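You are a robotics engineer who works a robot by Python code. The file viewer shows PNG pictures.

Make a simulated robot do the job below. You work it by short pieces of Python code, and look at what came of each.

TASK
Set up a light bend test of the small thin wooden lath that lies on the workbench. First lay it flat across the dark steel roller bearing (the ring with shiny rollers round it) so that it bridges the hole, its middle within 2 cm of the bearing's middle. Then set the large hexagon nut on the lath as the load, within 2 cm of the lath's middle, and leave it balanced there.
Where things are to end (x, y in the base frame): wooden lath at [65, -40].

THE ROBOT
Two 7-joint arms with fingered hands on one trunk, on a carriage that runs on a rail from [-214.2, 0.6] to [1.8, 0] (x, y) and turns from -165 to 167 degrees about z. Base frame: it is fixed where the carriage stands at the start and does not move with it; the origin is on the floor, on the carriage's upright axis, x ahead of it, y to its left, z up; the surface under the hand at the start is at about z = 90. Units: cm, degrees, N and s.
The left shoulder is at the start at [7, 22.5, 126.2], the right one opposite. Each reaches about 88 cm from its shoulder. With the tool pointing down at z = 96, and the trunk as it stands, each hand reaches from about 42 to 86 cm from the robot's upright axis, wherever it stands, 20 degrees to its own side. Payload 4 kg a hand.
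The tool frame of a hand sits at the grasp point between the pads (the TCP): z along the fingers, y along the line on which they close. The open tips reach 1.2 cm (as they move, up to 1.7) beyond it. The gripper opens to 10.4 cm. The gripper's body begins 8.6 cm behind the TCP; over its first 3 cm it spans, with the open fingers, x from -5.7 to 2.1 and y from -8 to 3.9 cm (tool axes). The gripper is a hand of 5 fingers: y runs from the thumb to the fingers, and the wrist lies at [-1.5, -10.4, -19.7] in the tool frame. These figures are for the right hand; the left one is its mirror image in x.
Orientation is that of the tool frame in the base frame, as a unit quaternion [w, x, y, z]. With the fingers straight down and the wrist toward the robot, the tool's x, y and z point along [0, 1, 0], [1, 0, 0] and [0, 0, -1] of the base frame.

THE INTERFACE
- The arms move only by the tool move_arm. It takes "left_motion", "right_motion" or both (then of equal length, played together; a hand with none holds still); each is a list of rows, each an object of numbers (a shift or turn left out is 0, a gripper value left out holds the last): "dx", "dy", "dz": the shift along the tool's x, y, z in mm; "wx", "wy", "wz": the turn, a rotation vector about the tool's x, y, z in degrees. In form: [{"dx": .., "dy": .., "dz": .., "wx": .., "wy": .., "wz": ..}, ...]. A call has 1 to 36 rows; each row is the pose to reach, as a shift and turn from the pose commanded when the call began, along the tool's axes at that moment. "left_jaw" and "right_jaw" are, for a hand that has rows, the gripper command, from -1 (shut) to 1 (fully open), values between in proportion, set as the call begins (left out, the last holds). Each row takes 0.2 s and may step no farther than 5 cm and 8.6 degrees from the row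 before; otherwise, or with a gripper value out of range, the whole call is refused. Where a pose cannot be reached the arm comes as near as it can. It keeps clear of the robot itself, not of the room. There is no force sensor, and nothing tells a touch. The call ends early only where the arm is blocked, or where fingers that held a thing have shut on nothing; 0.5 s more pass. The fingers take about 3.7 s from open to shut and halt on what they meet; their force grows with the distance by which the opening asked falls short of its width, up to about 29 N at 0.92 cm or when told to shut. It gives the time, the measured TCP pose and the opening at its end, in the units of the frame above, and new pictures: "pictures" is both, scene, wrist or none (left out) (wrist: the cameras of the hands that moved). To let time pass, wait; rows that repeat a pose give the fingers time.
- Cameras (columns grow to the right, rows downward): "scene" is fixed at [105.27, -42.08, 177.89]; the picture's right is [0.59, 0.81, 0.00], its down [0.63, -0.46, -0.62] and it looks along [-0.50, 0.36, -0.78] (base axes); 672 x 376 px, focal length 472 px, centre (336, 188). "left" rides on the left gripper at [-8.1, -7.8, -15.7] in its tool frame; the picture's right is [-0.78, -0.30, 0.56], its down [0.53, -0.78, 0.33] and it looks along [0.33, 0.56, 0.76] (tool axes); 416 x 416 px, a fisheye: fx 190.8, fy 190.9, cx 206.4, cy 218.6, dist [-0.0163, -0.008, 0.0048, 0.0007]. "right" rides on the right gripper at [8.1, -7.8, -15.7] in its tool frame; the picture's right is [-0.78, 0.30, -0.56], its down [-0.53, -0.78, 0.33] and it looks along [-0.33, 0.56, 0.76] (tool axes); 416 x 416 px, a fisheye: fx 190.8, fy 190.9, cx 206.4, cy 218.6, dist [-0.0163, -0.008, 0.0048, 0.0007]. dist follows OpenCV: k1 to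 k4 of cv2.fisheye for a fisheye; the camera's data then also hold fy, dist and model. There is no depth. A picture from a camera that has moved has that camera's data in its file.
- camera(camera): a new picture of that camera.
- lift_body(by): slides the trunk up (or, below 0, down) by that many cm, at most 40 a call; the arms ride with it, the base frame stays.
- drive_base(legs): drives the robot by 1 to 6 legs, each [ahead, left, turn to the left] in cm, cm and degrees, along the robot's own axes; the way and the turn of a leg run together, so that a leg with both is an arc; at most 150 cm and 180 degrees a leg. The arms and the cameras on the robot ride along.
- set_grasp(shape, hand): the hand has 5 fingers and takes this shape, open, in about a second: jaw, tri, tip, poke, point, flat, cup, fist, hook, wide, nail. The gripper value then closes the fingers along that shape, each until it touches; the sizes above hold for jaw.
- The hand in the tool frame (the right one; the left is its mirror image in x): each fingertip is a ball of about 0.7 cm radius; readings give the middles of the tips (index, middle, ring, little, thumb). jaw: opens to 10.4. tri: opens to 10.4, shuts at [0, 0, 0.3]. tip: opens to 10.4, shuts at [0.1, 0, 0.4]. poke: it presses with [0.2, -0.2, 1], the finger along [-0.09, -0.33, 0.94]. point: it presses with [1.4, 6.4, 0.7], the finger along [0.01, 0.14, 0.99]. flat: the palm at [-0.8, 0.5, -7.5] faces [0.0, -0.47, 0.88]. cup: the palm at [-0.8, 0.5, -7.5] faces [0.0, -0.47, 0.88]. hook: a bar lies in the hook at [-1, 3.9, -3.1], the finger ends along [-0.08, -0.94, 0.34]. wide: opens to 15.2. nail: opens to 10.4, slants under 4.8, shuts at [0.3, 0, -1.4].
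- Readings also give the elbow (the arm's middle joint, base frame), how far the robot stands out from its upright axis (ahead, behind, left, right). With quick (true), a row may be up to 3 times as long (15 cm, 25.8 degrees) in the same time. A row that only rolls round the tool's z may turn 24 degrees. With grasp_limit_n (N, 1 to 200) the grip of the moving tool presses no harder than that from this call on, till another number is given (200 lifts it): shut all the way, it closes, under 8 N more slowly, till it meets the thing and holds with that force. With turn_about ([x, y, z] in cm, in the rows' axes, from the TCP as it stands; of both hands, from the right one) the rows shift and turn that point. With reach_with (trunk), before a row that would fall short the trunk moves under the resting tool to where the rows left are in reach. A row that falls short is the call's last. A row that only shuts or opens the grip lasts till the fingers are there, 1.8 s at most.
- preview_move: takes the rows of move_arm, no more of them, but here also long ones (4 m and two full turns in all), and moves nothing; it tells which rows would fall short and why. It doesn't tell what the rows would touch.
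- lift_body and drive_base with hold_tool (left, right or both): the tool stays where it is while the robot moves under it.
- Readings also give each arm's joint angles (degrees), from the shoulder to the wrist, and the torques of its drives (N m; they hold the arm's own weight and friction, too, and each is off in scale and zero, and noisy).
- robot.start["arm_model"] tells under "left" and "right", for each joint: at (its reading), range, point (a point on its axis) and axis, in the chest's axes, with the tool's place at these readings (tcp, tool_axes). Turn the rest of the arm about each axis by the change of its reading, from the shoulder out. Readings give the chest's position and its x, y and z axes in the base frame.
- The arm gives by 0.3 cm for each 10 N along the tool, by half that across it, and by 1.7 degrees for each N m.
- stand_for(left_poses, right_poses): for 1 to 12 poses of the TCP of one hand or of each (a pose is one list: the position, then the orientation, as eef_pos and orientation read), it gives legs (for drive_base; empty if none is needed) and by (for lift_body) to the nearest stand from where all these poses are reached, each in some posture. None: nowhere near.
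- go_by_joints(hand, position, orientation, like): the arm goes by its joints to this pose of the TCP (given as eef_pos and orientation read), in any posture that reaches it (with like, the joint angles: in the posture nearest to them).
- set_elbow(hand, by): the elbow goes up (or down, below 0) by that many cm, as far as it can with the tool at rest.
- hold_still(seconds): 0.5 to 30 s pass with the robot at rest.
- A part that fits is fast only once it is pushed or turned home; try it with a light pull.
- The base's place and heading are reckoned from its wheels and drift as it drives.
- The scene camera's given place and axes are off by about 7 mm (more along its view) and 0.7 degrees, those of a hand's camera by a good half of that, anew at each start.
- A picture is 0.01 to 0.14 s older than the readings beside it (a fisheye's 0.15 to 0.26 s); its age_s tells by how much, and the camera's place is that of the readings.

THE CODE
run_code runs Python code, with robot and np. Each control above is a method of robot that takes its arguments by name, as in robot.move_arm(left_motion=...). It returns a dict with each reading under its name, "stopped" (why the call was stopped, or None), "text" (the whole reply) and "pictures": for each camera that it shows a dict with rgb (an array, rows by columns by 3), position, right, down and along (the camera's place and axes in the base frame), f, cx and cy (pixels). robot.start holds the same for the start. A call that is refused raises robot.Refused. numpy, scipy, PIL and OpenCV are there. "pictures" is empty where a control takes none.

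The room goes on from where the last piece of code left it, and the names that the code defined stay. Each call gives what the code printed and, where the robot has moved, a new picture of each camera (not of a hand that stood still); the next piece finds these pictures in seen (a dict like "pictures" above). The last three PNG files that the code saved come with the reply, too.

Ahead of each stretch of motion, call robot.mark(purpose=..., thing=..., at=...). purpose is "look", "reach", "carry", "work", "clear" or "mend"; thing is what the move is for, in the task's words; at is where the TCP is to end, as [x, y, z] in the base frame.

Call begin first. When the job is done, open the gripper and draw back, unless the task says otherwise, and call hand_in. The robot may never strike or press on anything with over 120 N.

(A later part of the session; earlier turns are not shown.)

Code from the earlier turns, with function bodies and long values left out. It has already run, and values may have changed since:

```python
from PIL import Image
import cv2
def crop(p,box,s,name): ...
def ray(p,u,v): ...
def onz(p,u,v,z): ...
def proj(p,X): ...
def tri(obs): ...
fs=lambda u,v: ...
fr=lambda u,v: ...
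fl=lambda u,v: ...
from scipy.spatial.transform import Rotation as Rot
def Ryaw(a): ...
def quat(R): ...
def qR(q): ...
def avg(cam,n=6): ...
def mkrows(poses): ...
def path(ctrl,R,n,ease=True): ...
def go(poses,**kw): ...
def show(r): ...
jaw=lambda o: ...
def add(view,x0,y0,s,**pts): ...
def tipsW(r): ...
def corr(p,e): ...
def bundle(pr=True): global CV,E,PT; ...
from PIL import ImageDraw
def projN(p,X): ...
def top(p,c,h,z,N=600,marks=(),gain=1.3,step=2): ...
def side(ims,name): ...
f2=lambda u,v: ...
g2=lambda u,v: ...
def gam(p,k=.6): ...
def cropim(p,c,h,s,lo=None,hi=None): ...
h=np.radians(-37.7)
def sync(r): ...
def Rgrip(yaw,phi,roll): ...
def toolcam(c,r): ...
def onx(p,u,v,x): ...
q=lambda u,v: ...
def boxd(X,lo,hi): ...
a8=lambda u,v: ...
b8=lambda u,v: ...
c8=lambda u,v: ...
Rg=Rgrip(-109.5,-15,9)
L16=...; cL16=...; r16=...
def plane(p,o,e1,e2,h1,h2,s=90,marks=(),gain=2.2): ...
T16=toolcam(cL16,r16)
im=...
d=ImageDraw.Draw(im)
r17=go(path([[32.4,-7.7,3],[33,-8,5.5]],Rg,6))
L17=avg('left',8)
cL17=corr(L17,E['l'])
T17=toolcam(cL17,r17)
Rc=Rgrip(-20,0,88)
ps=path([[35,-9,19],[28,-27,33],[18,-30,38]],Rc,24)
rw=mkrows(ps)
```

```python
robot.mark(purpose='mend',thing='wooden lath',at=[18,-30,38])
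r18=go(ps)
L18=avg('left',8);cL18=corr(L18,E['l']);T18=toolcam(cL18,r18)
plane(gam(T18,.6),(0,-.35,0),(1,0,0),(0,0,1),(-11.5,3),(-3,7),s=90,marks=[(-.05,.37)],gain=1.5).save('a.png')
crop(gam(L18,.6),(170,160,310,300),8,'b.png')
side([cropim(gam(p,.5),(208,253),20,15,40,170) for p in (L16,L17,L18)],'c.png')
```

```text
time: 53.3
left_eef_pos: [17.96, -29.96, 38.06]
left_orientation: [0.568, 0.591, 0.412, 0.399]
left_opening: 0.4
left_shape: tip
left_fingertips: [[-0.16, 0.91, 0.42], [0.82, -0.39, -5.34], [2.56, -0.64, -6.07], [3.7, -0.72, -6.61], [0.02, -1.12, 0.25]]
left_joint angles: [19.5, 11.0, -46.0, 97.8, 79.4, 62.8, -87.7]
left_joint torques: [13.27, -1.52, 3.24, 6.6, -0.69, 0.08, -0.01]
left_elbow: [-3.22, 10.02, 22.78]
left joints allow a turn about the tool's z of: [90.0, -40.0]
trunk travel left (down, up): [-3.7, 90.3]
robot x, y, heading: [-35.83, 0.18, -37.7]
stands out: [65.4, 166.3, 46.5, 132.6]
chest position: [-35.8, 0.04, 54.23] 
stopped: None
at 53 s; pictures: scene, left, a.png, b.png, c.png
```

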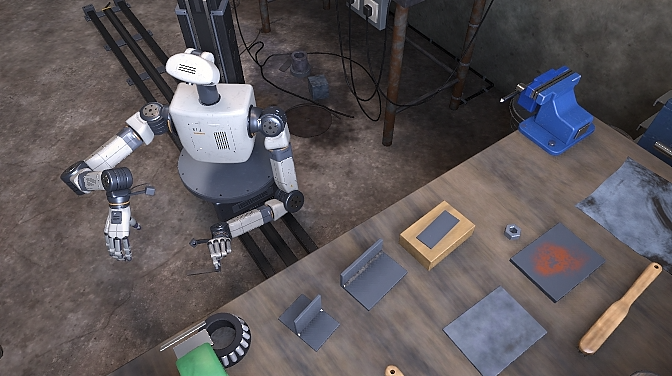

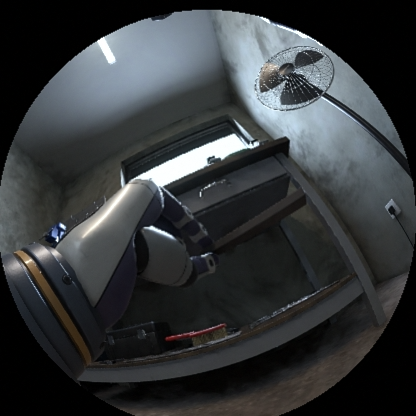

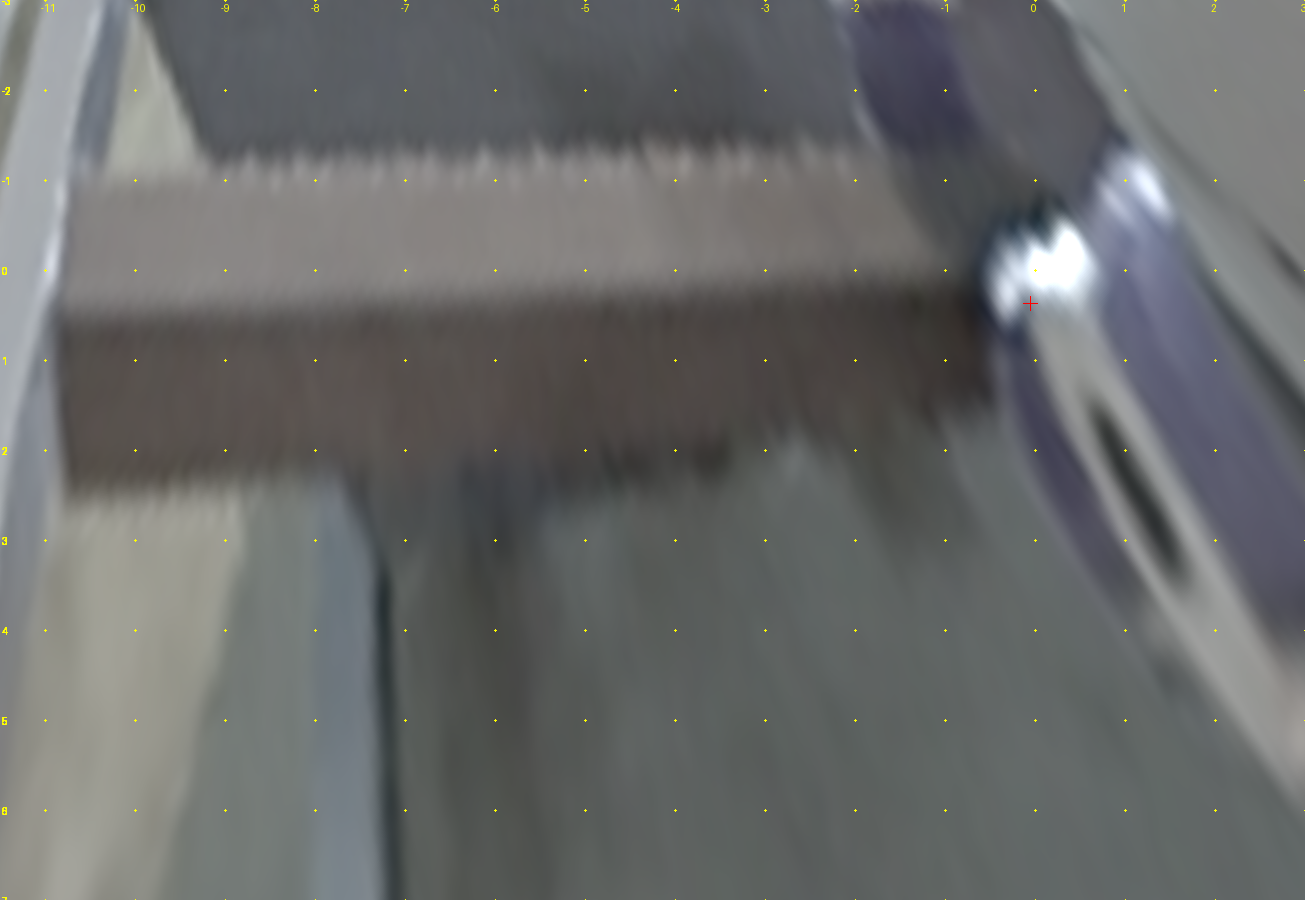

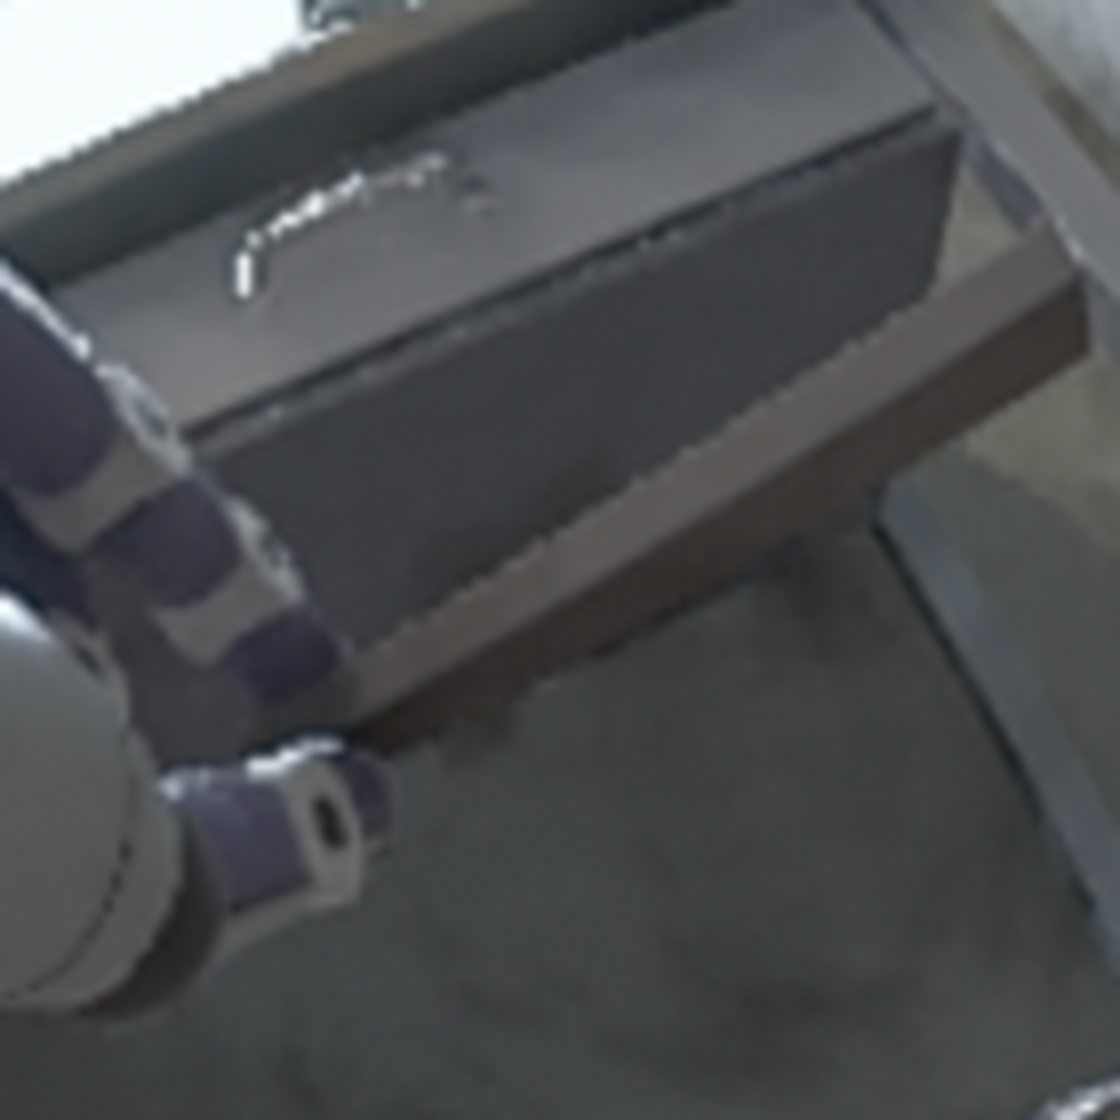

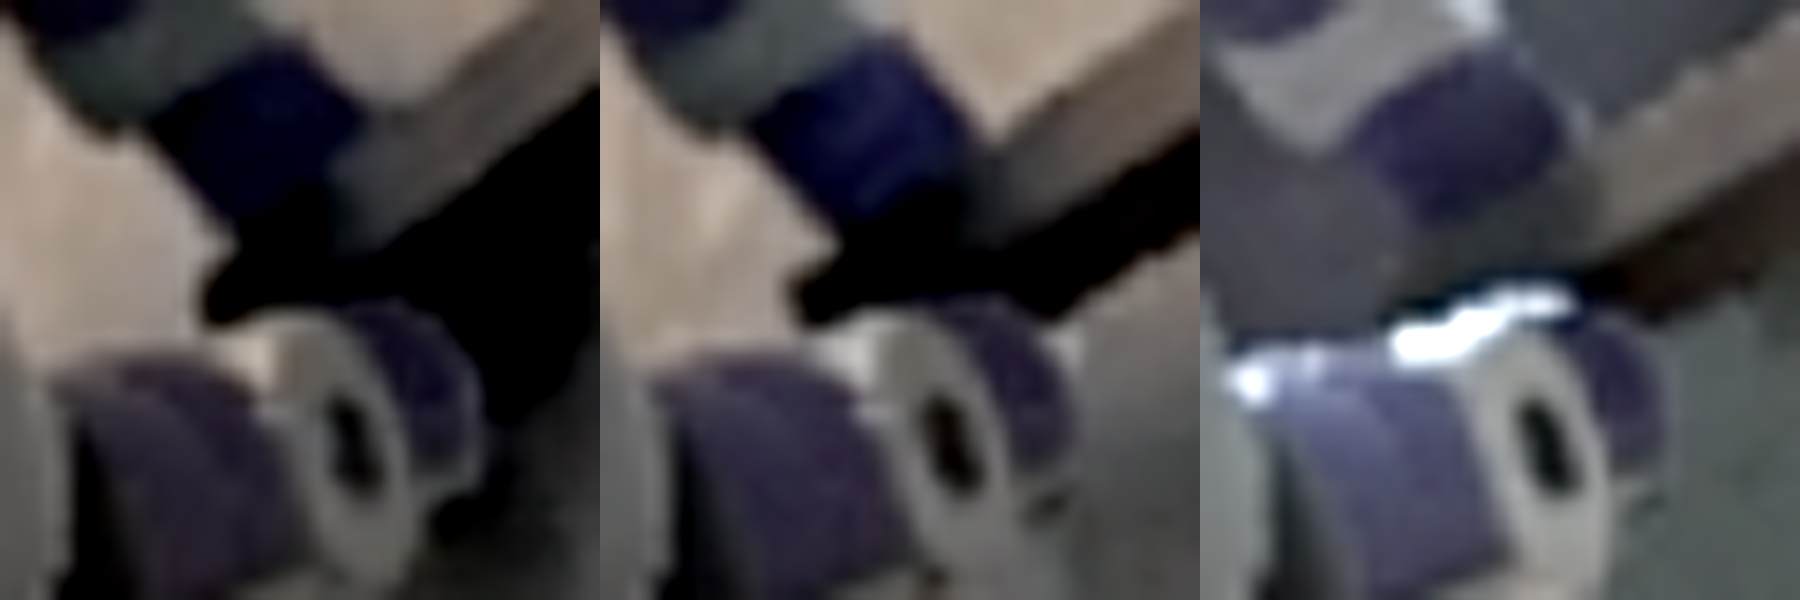

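```python
robot.mark(purpose='carry',thing='wooden lath',at=[65,-35,94.3])
r19=robot.lift_body(by=40);show(r19)
L19=avg('left',8);cL19=corr(L19,E['l']);T19=toolcam(cL19,r19)
side([plane(gam(T,.6),(0,-.35,0),(1,0,0),(0,0,1),(-11.5,2),(-3,4),s=65,marks=[(-.05,.37)],gain=1.5) for T in (T18,T19)],'a.png')
side([cropim(gam(p,.5),(208,253),20,15,30,220) for p in (L17,L18,L19)],'c.png')
```

```text
time: 58.5
left_eef_pos: [18.04, -29.91, 77.99]
left_orientation: [0.568, 0.589, 0.413, 0.399]
left_opening: 0.4
left_shape: tip
left_fingertips: [[-0.16, 0.91, 0.42], [0.82, -0.39, -5.34], [2.56, -0.64, -6.07], [3.7, -0.72, -6.61], [0.02, -1.12, 0.25]]
left_joint angles: [20.0, 11.4, -46.5, 97.5, 79.7, 63.6, -87.3]
left_joint torques: [13.15, -1.92, 3.56, 6.95, -0.58, -0.08, -0.01]
left_elbow: [-3.02, 9.91, 63.18]
trunk travel left (down, up): [-43.7, 50.3]
robot x, y, heading: [-35.83, 0.17, -37.7]
stands out: [65.4, 166.3, 46.5, 132.6]
chest position: [-35.76, 0.09, 94.28] 
stopped: None
at 59 s; pictures: scene, right, left, a.png, c.png
```

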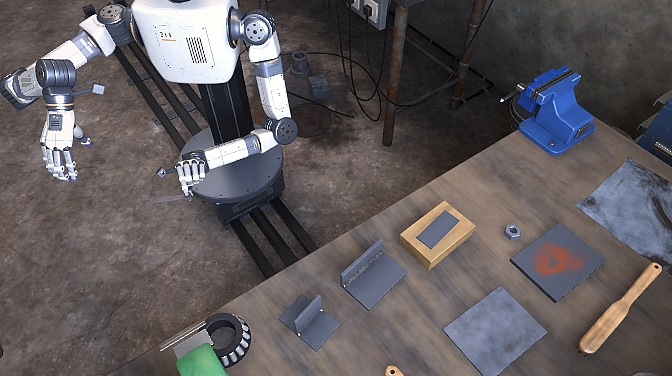

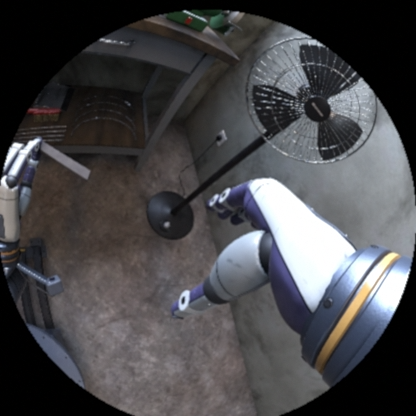

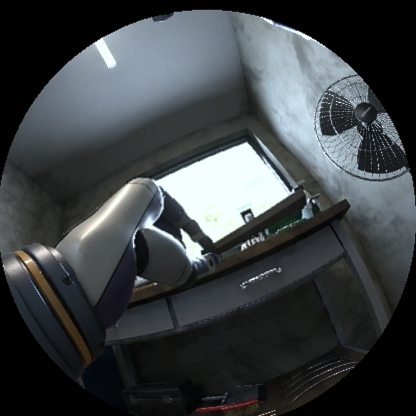

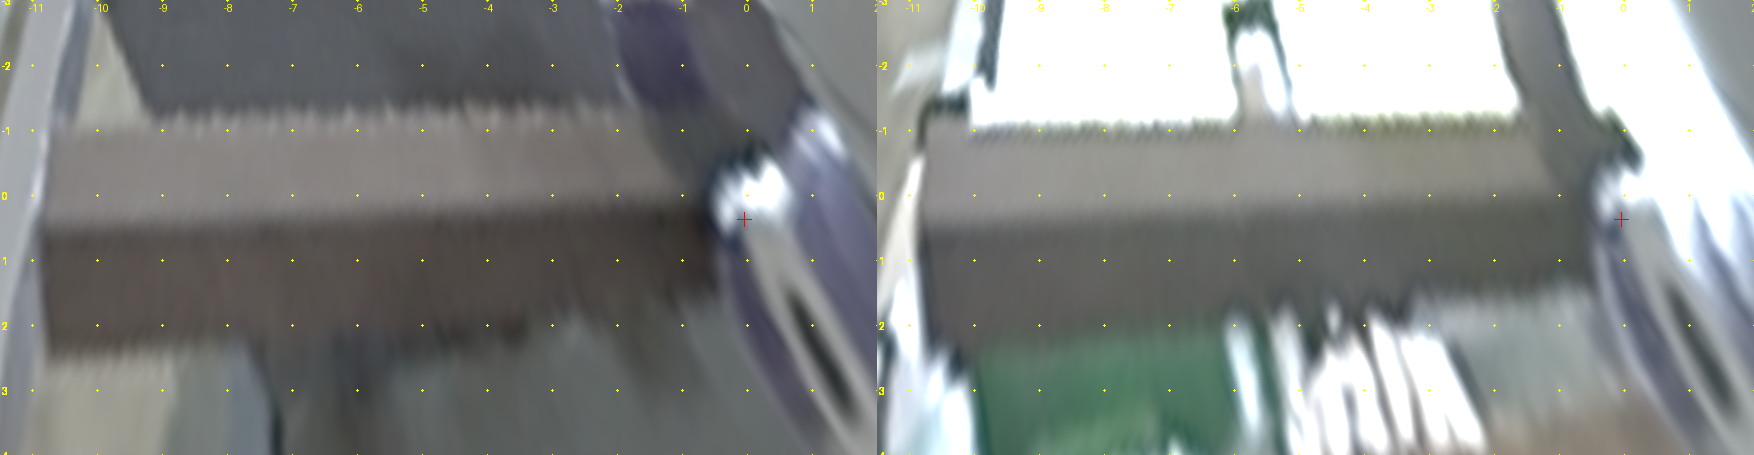

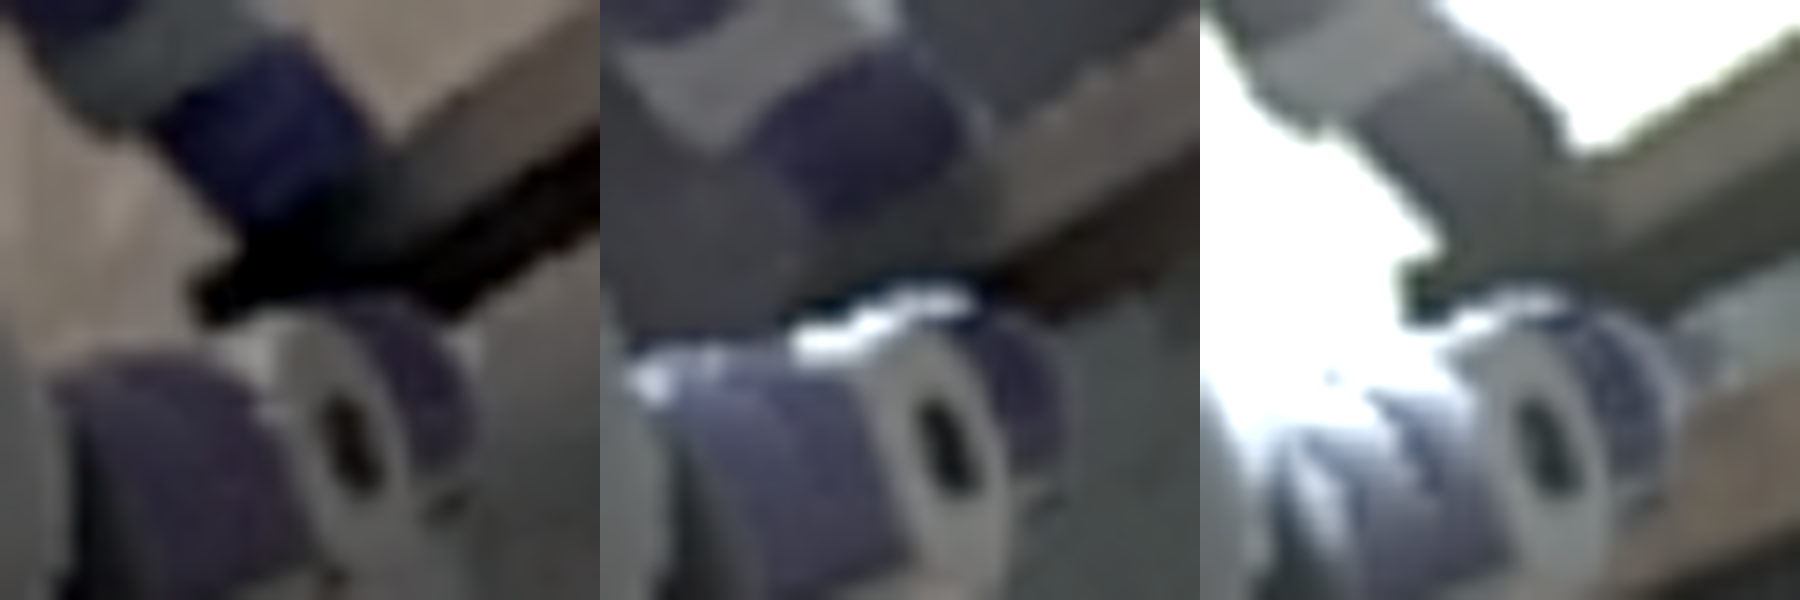

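```python
r20=robot.lift_body(by=22);print(r20['left_eef_pos'],r20['left_opening'],r20['stopped'])
if r20['stopped'] is None and r20['left_opening']>.3:
    r20=robot.drive_base(legs=[[36*np.cos(h),-36*np.sin(h),0]]);print(r20['text'])
def look(r,n=8):
    L=avg('left',n);R=avg('right',n);s=avg('scene',n)
    cL=corr(L,E['l']);return cL,corr(R,E['r']),dict(CV['S'],rgb=s['rgb']),toolcam(cL,r)
cL20,cR20,cS20,T20=look(r20)
crop(gam(cL20,.6),(170,160,330,320),7,'a.png');crop(gam(cR20,.7),(10,90,140,200),9,'b.png');crop(gam(cS20,.8),(140,200,350,376),6,'c.png')
```

```text
[18.03, -29.85, 100.0] 0.4 None
time: 64.6
left_eef_pos: [53.01, -30.3, 100.11]
left_orientation: [0.569, 0.591, 0.412, 0.397]
left_opening: 0.4
left_shape: tip
left_fingertips: [[-0.16, 0.91, 0.42], [0.82, -0.39, -5.34], [2.56, -0.64, -6.07], [3.7, -0.72, -6.61], [0.02, -1.12, 0.25]]
left_joint angles: [20.0, 11.3, -46.5, 97.6, 79.8, 63.6, -87.4]
left_joint torques: [13.11, -1.24, 3.44, 6.88, -0.67, 0.01, -0.01]
left_elbow: [32.51, 9.52, 85.14]
right_eef_pos: [34.18, -49.4, 109.11]
right_orientation: [0.0, 0.9, 0.436, 0.0]
right_opening: 10.37
right_shape: jaw
right_fingertips: [[0.62, 5.76, 0.26], [-1.09, 5.92, 0.36], [-2.79, 5.9, 0.01], [-4.31, 5.71, -1.92], [-0.01, -5.91, 0.13]]
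right_joint angles: [79.1, 39.5, -53.1, 107.2, -123.3, 101.2, -127.6]
right_joint torques: [21.37, 0.53, 3.95, -0.17, -0.62, -0.72, 0.18]
right_elbow: [-0.35, -54.85, 112.66]
trunk travel left (down, up): [-65.7, 28.3]
robot x, y, heading: [-0.44, -0.13, -38.1]
stands out: [65.4, 193.5, 34.8, 155.0]
chest position: [-0.49, -0.08, 116.13]
chest axes: [[0.7864, -0.6178, 0.0002], [0.6178, 0.7864, 0.0003], [-0.0004, -0.0001, 1.0]]
at 65 s; pictures: scene, right, left, a.png, b.png, c.png
```

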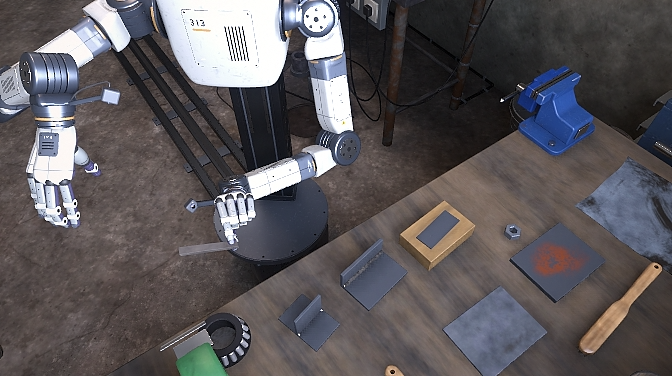

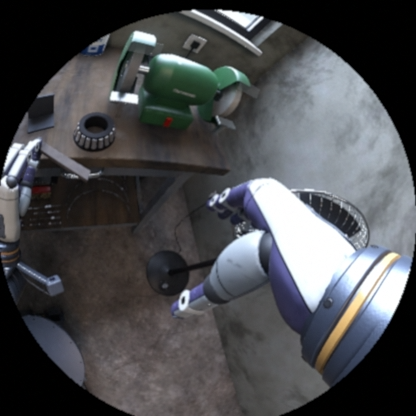

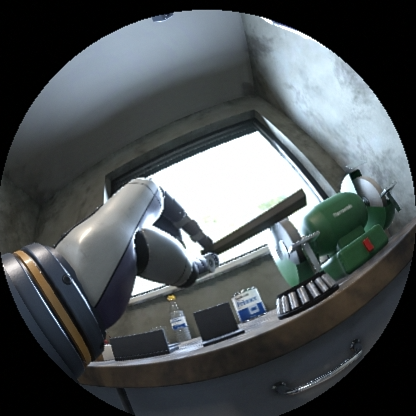

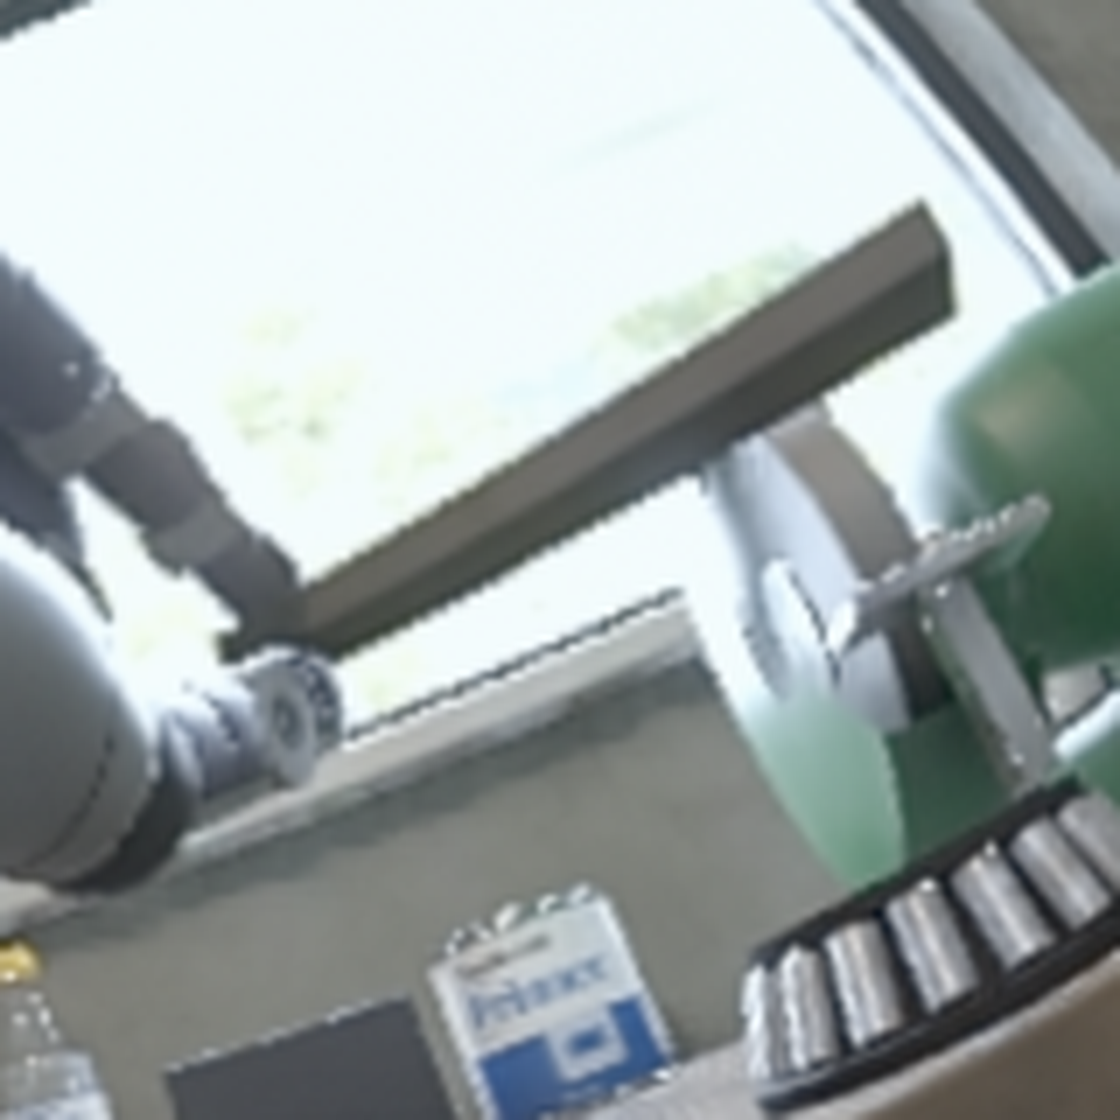

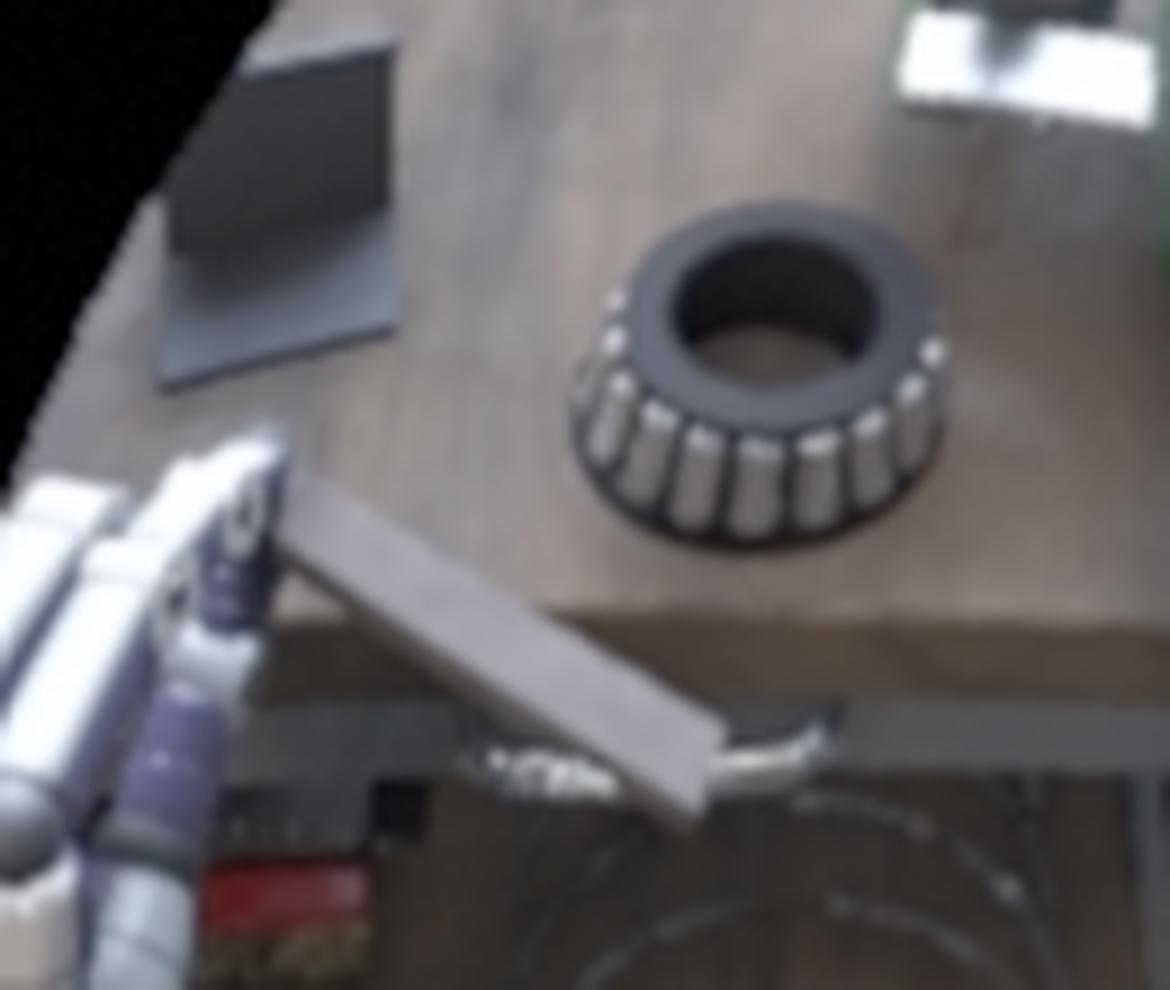

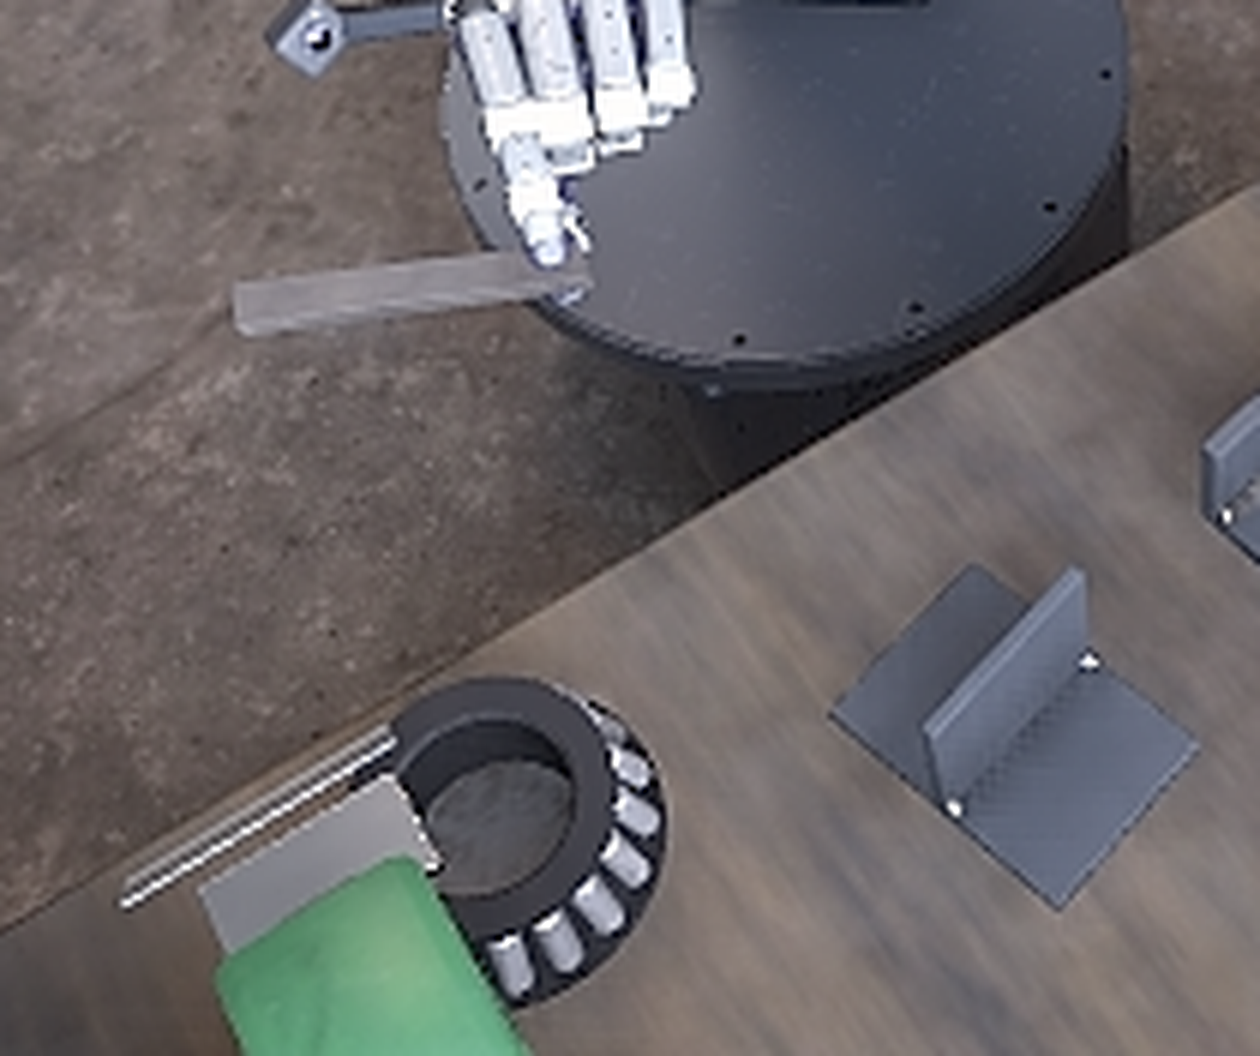

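```python
sync(r20)
a20=lambda u,v:(cL20,170+u/7-.5,160+v/7-.5);b20=lambda u,v:(cR20,10+u/9-.5,90+v/9-.5);c20=lambda u,v:(cS20,140+u/6-.5,200+v/6-.5)
W=dict(T1=[65.73,-23.35,90.94],T2=[67.47,-29.89,90.76],T3=[71.95,-28.61,96.68],ctr=[65.04,-40.47,93.71],rest1=[65.76,-42.12,100.21],rest2=[65.7,-48.15,100.23])
for n,uv in dict(T1=(160,386),T2=(397,323),T3=(393,45),ctr=(777,312),rest1=(897,92),rest2=(1148,127)).items():
    print(n,onz(*b20(*uv),W[n][2])-W[n])
tl=lambda X,r:qR(r['left_orientation']).T@(np.array(X)-r['left_eef_pos'])
for n,o in dict(far_top_back=[a20(922,200),b20(700,812)],far_bot_back=[a20(947,250),b20(685,832)],T3=[a20(413,997),b20(393,45)],rest2=[a20(1045,497),b20(1148,127)],rest1=[a20(848,600),b20(897,92)]).items():
    X,e=tri(o);print(n,X,e,'tool',tl(X,r20))
X,e=tri([a20(922,200),b20(700,812),c20(234,287)]);print(X,e)
p=np.array(r20['left_eef_pos']);t=tipsW(r20)
side([top(gam(q),(51.5,-35),7,100.2,N=700,gain=1.1,step=1,marks=[t[0]]) for q in (cR20,cS20)],'a.png')
plane(gam(cL20),(65,-40.4,93.5),(-.29,-.957,0),(0,0,-1),(-8,8),(-4,5),s=70,gain=1.2).save('b.png');print(cL20['position'])
```

```text
T1 [-0.28 -0.09  0.  ]
T2 [-0.03 -0.04  0.  ]
T3 [-0.26 -0.06  0.  ]
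ctr [-0.13 -0.05  0.  ]
rest1 [-0.04 -0.01  0.  ]
rest2 [-0.13 -0.03  0.  ]
far_top_back [ 47.47 -39.38  99.25] [0.0584924467626501, 0.058492446762645874] tool [-10.44  -0.93  -2.02]
far_bot_back [ 47.47 -39.19  98.58] [0.11328942864030289, 0.1132894286403127] tool [-10.26  -1.61  -2.07]
T3 [ 71.98 -28.66  96.47] [0.06803027518880307, 0.06803027518881004] tool [ 8.09 -3.   17.36]
rest2 [ 65.8  -48.27 100.05] [0.02392681490622309, 0.023926814906205202] tool [-12.44   0.63  18.2 ]
rest1 [ 65.8  -42.21 100.12] [0.07206028829205648, 0.07206028829204757] tool [-6.75  0.62 16.1 ]
[ 47.41 -39.34  99.29] [0.09994954165159693, 0.06402504133089597, 0.08893995615109071]
[ 35.64 -32.41  92.89]
at 65 s; pictures: a.png, b.png
```

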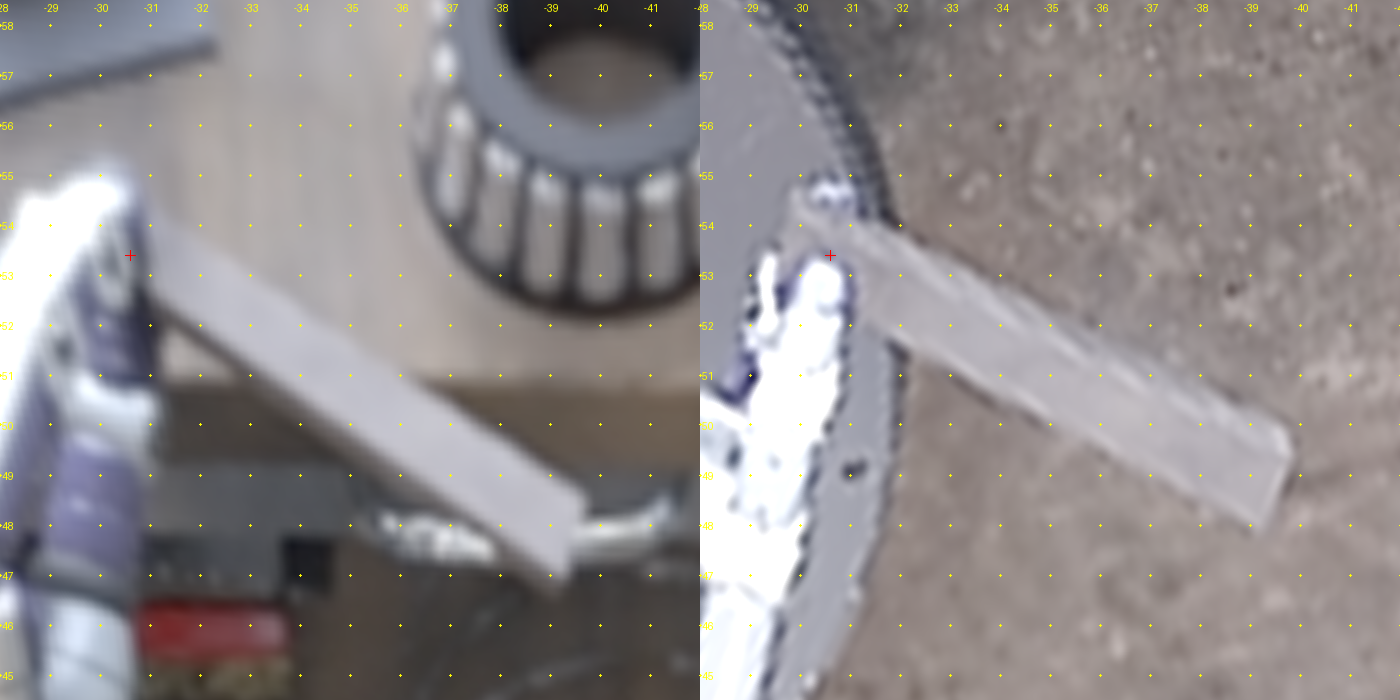

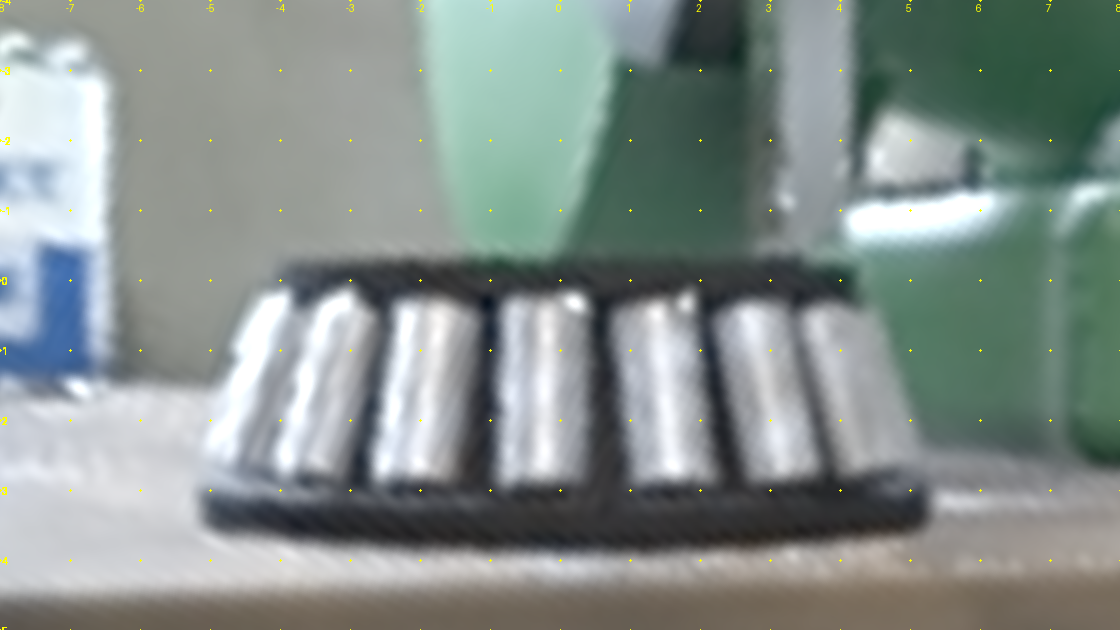

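```python
nz=lambda v:np.array(v,float)/np.linalg.norm(v)
e1=nz([-10.95,-1.3,-2.02]);n_=nz(np.array([0,1,0])-e1*e1[1]);Ft=np.array([e1,n_,np.cross(e1,n_)]).T;ct=np.array([-5.0,-.63,-.26])
def lathpose(c,psi,th,pitch):
    ps_,th,pt=np.radians([psi,th,pitch]);f=np.array([np.cos(ps_),np.sin(ps_),0]);a=np.array([np.sin(ps_)*np.cos(pt),-np.cos(ps_)*np.cos(pt),-np.sin(pt)])
    up=np.cross(a,f);n=up*np.sin(th)+f*np.cos(th);R=np.array([a,n,np.cross(a,n)]).T@Ft.T
    return np.array(c)-R@ct,R
pP,RP=lathpose([65.15,-39.7,94.16],-8,74,1)
print(pP,RP)
for n,x in dict(thumb=(0,-1.1,.3),ip=(-.1,-2.1,-1.8),mcp=(.3,-4.6,-4.5),base=(.5,-5.5,-7),body=(2,-8,-10),cam=(-8.1,-7.8,-15.7),wr=(1.5,-10.4,-19.7),far=(-10.45,-1.27,-1.27)).items():
    X=pP+RP@x;print(n,X,np.hypot(X[0]-65,X[1]+40.5).round(2))
ps=path([[60,-32,99],pP+[0,0,1.3]],RP,14)
pv=robot.preview_move(left_motion=mkrows(ps+[(pP,RP)]));print(pv['text'])
if 'every row' in pv['text'] and RP[2,1]>.9:
    robot.mark(purpose='carry',thing='wooden lath',at=[float(v) for v in pP])
    r21=go(ps);cL21,cR21,cS21,T21=look(r21)
    crop(gam(cL21,.6),(160,170,330,320),7,'a.png');crop(gam(cR21,.7),(40,85,140,175),11,'b.png');crop(gam(cS21,.8),(170,270,290,376),10,'c.png')
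```

```text
[ 65.24 -34.66  94.47] [[-0.07  0.28  0.96]
 [ 1.    0.06  0.05]
 [-0.04  0.96 -0.29]]
thumb [ 65.21 -34.71  93.34] 5.79
ip [ 62.93 -34.99  92.99] 5.89
mcp [ 59.61 -34.88  91.36] 7.79
base [ 56.95 -34.87  91.21] 9.83
body [ 53.26 -33.68  89.62] 13.57
cam [ 48.55 -44.04  91.88] 16.82
wr [ 43.34 -34.83  90.14] 22.39
far [ 64.37 -45.22  94.07] 4.77
every row is in reach
left fingertips at the last pose, as now bent (base frame): [[66.0, -34.8, 95.2], [60.0, -34.1, 95.6], [59.2, -32.5, 95.5], [58.6, -31.3, 95.5], [65.3, -34.7, 93.3]]
time: 67.7
left_eef_pos: [65.31, -34.7, 95.84]
left_orientation: [0.421, 0.537, 0.595, 0.425]
left_opening: 0.4
left_shape: tip
left_fingertips: [[-0.16, 0.91, 0.42], [0.82, -0.39, -5.34], [2.56, -0.64, -6.07], [3.7, -0.72, -6.61], [0.02, -1.12, 0.25]]
left_joint angles: [41.0, -4.0, -42.7, 58.6, 93.7, 80.5, -86.7]
left_joint torques: [19.22, -2.75, 2.59, 6.82, -0.84, -0.07, -0.04]
left_elbow: [34.9, -3.98, 91.58]
left joints allow a turn about the tool's z of: [80.0, -30.0]
trunk travel left (down, up): [-65.7, 28.3]
robot x, y, heading: [-0.43, -0.13, -38.1]
stands out: [74.9, 193.5, 28.7, 155.0]
chest position: [-0.56, -0.19, 116.21] 
stopped: None
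at 68 s; pictures: scene, left, a.png, b.png, c.png
```

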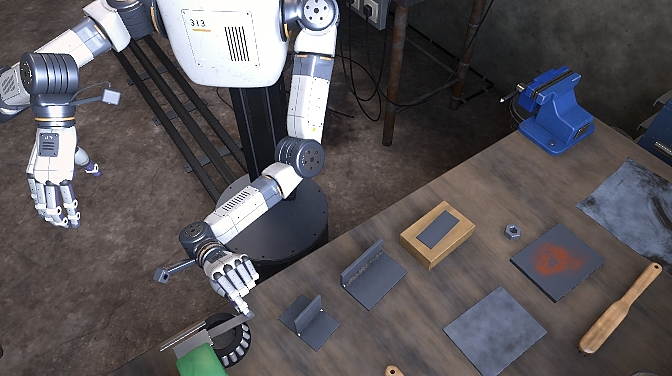

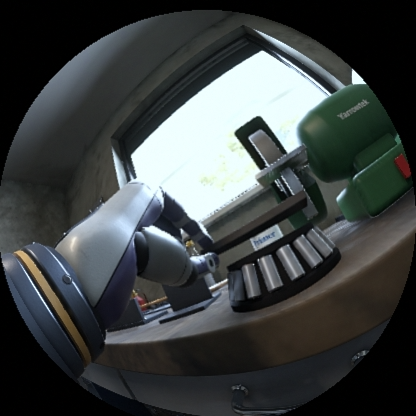

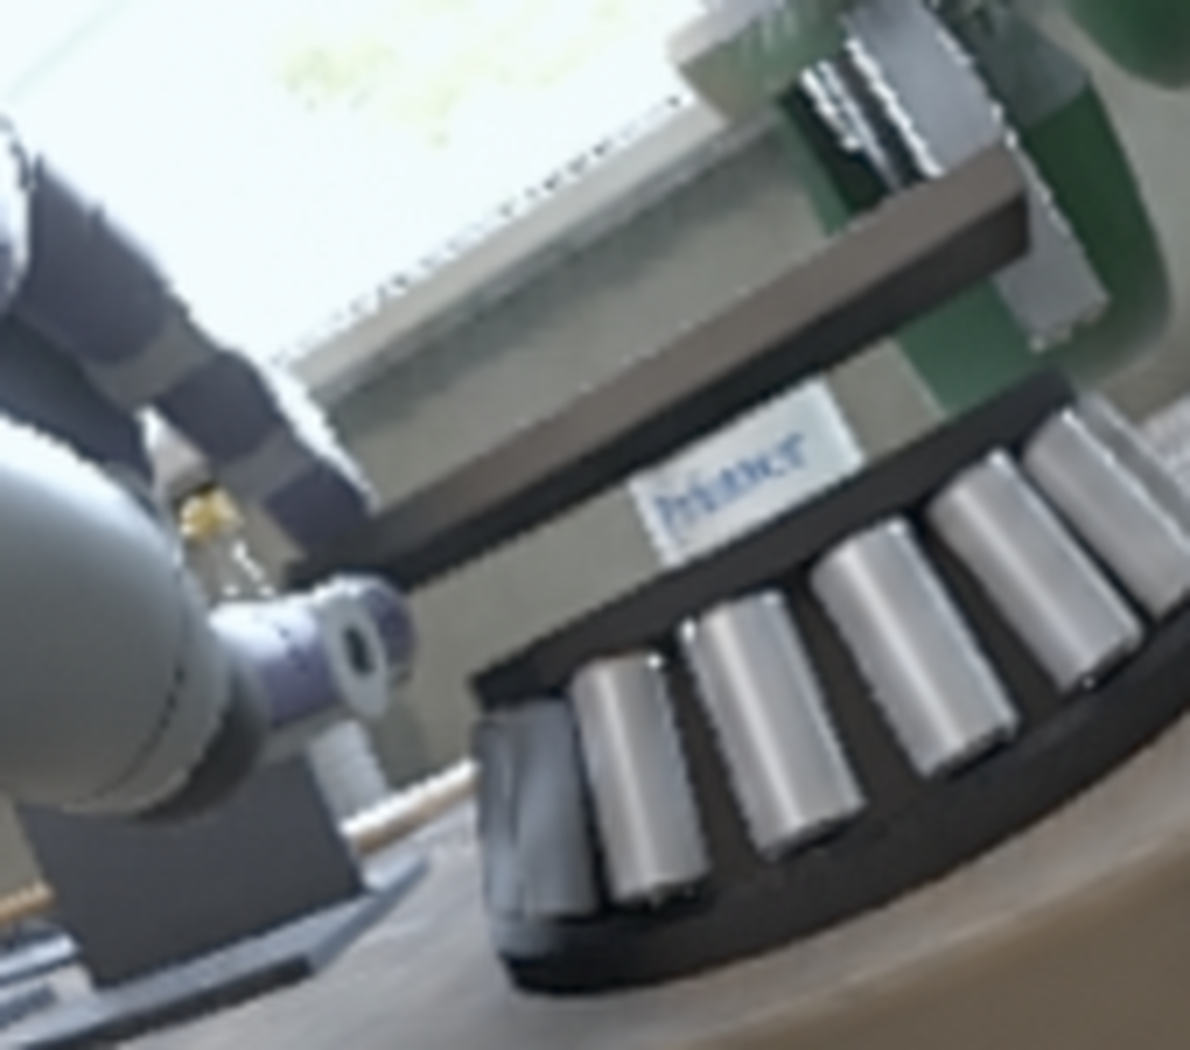

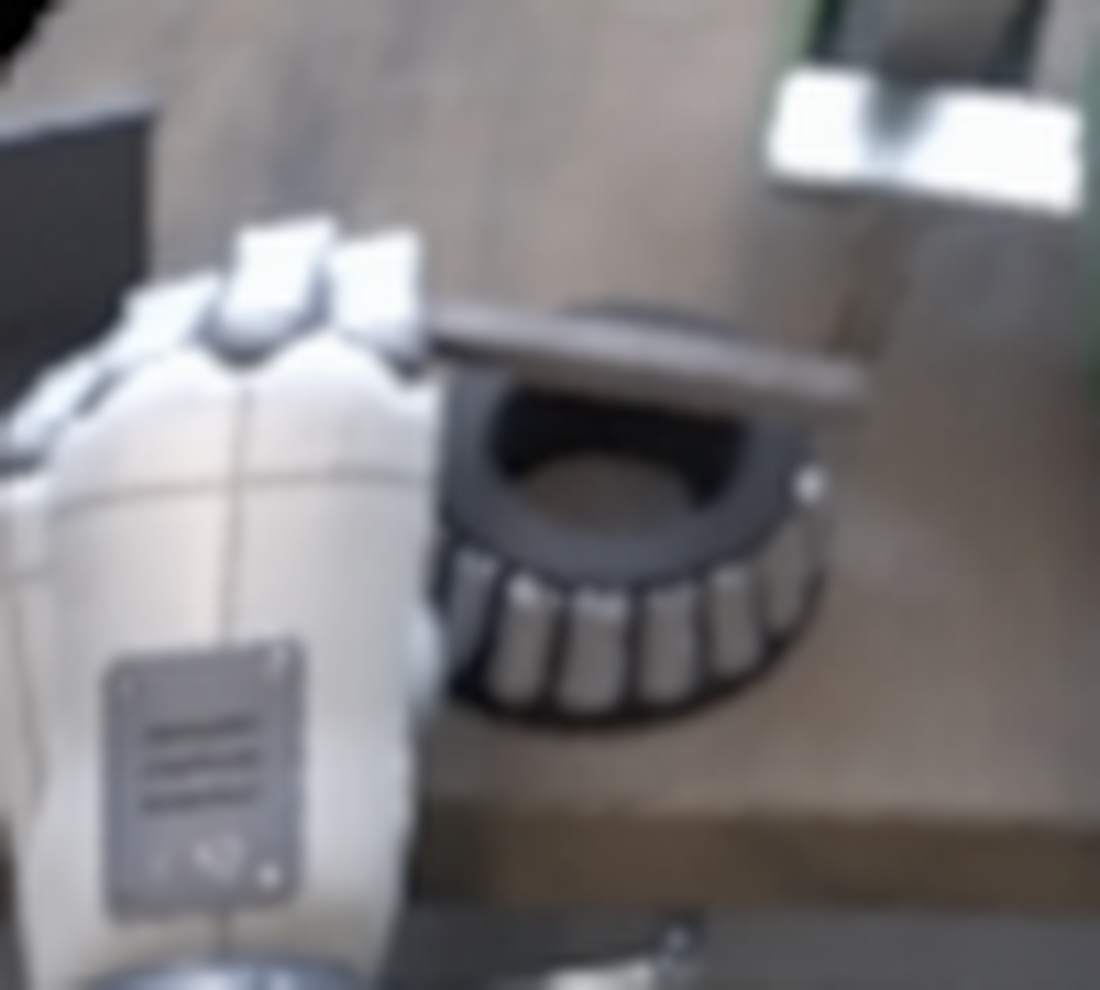

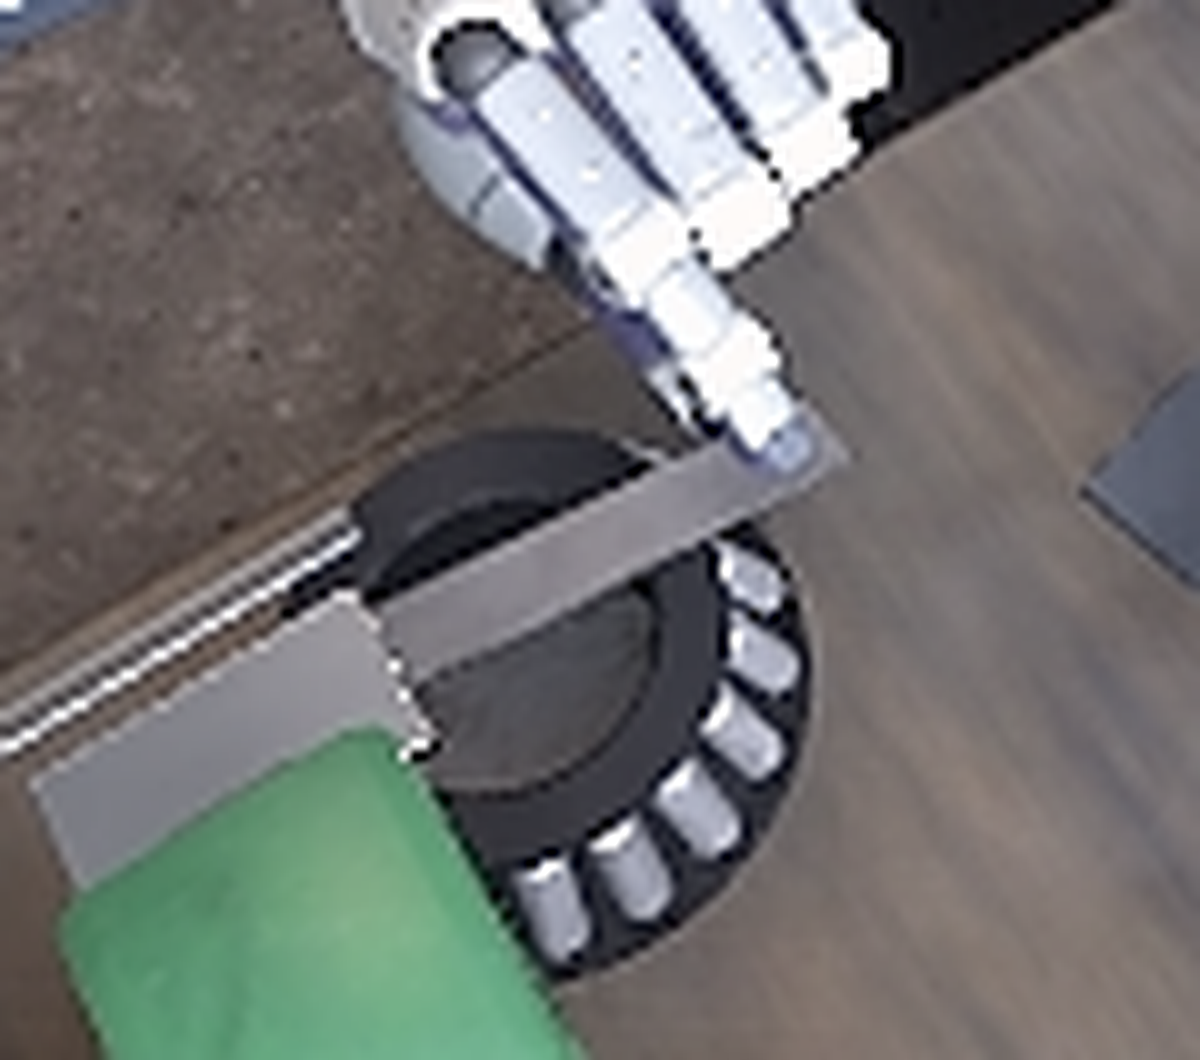

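```python
def sideview(cL,name):
    plane(gam(cL),(65.1,-40.5,93.65),(-.139,-.99,0),(0,0,-1),(-9,7),(-4,5),s=85,gain=1.4).save(name);print(cL['position'])
sideview(cL21,'a.png')
side([top(gam(q),(65,-40),7,95.8,N=700,gain=1.2,step=1,marks=[(65,-40.5)]) for q in (cR21,cS21)],'b.png')
```

```text
[ 49.02 -44.01  93.01]
at 68 s; pictures: a.png, b.png
```

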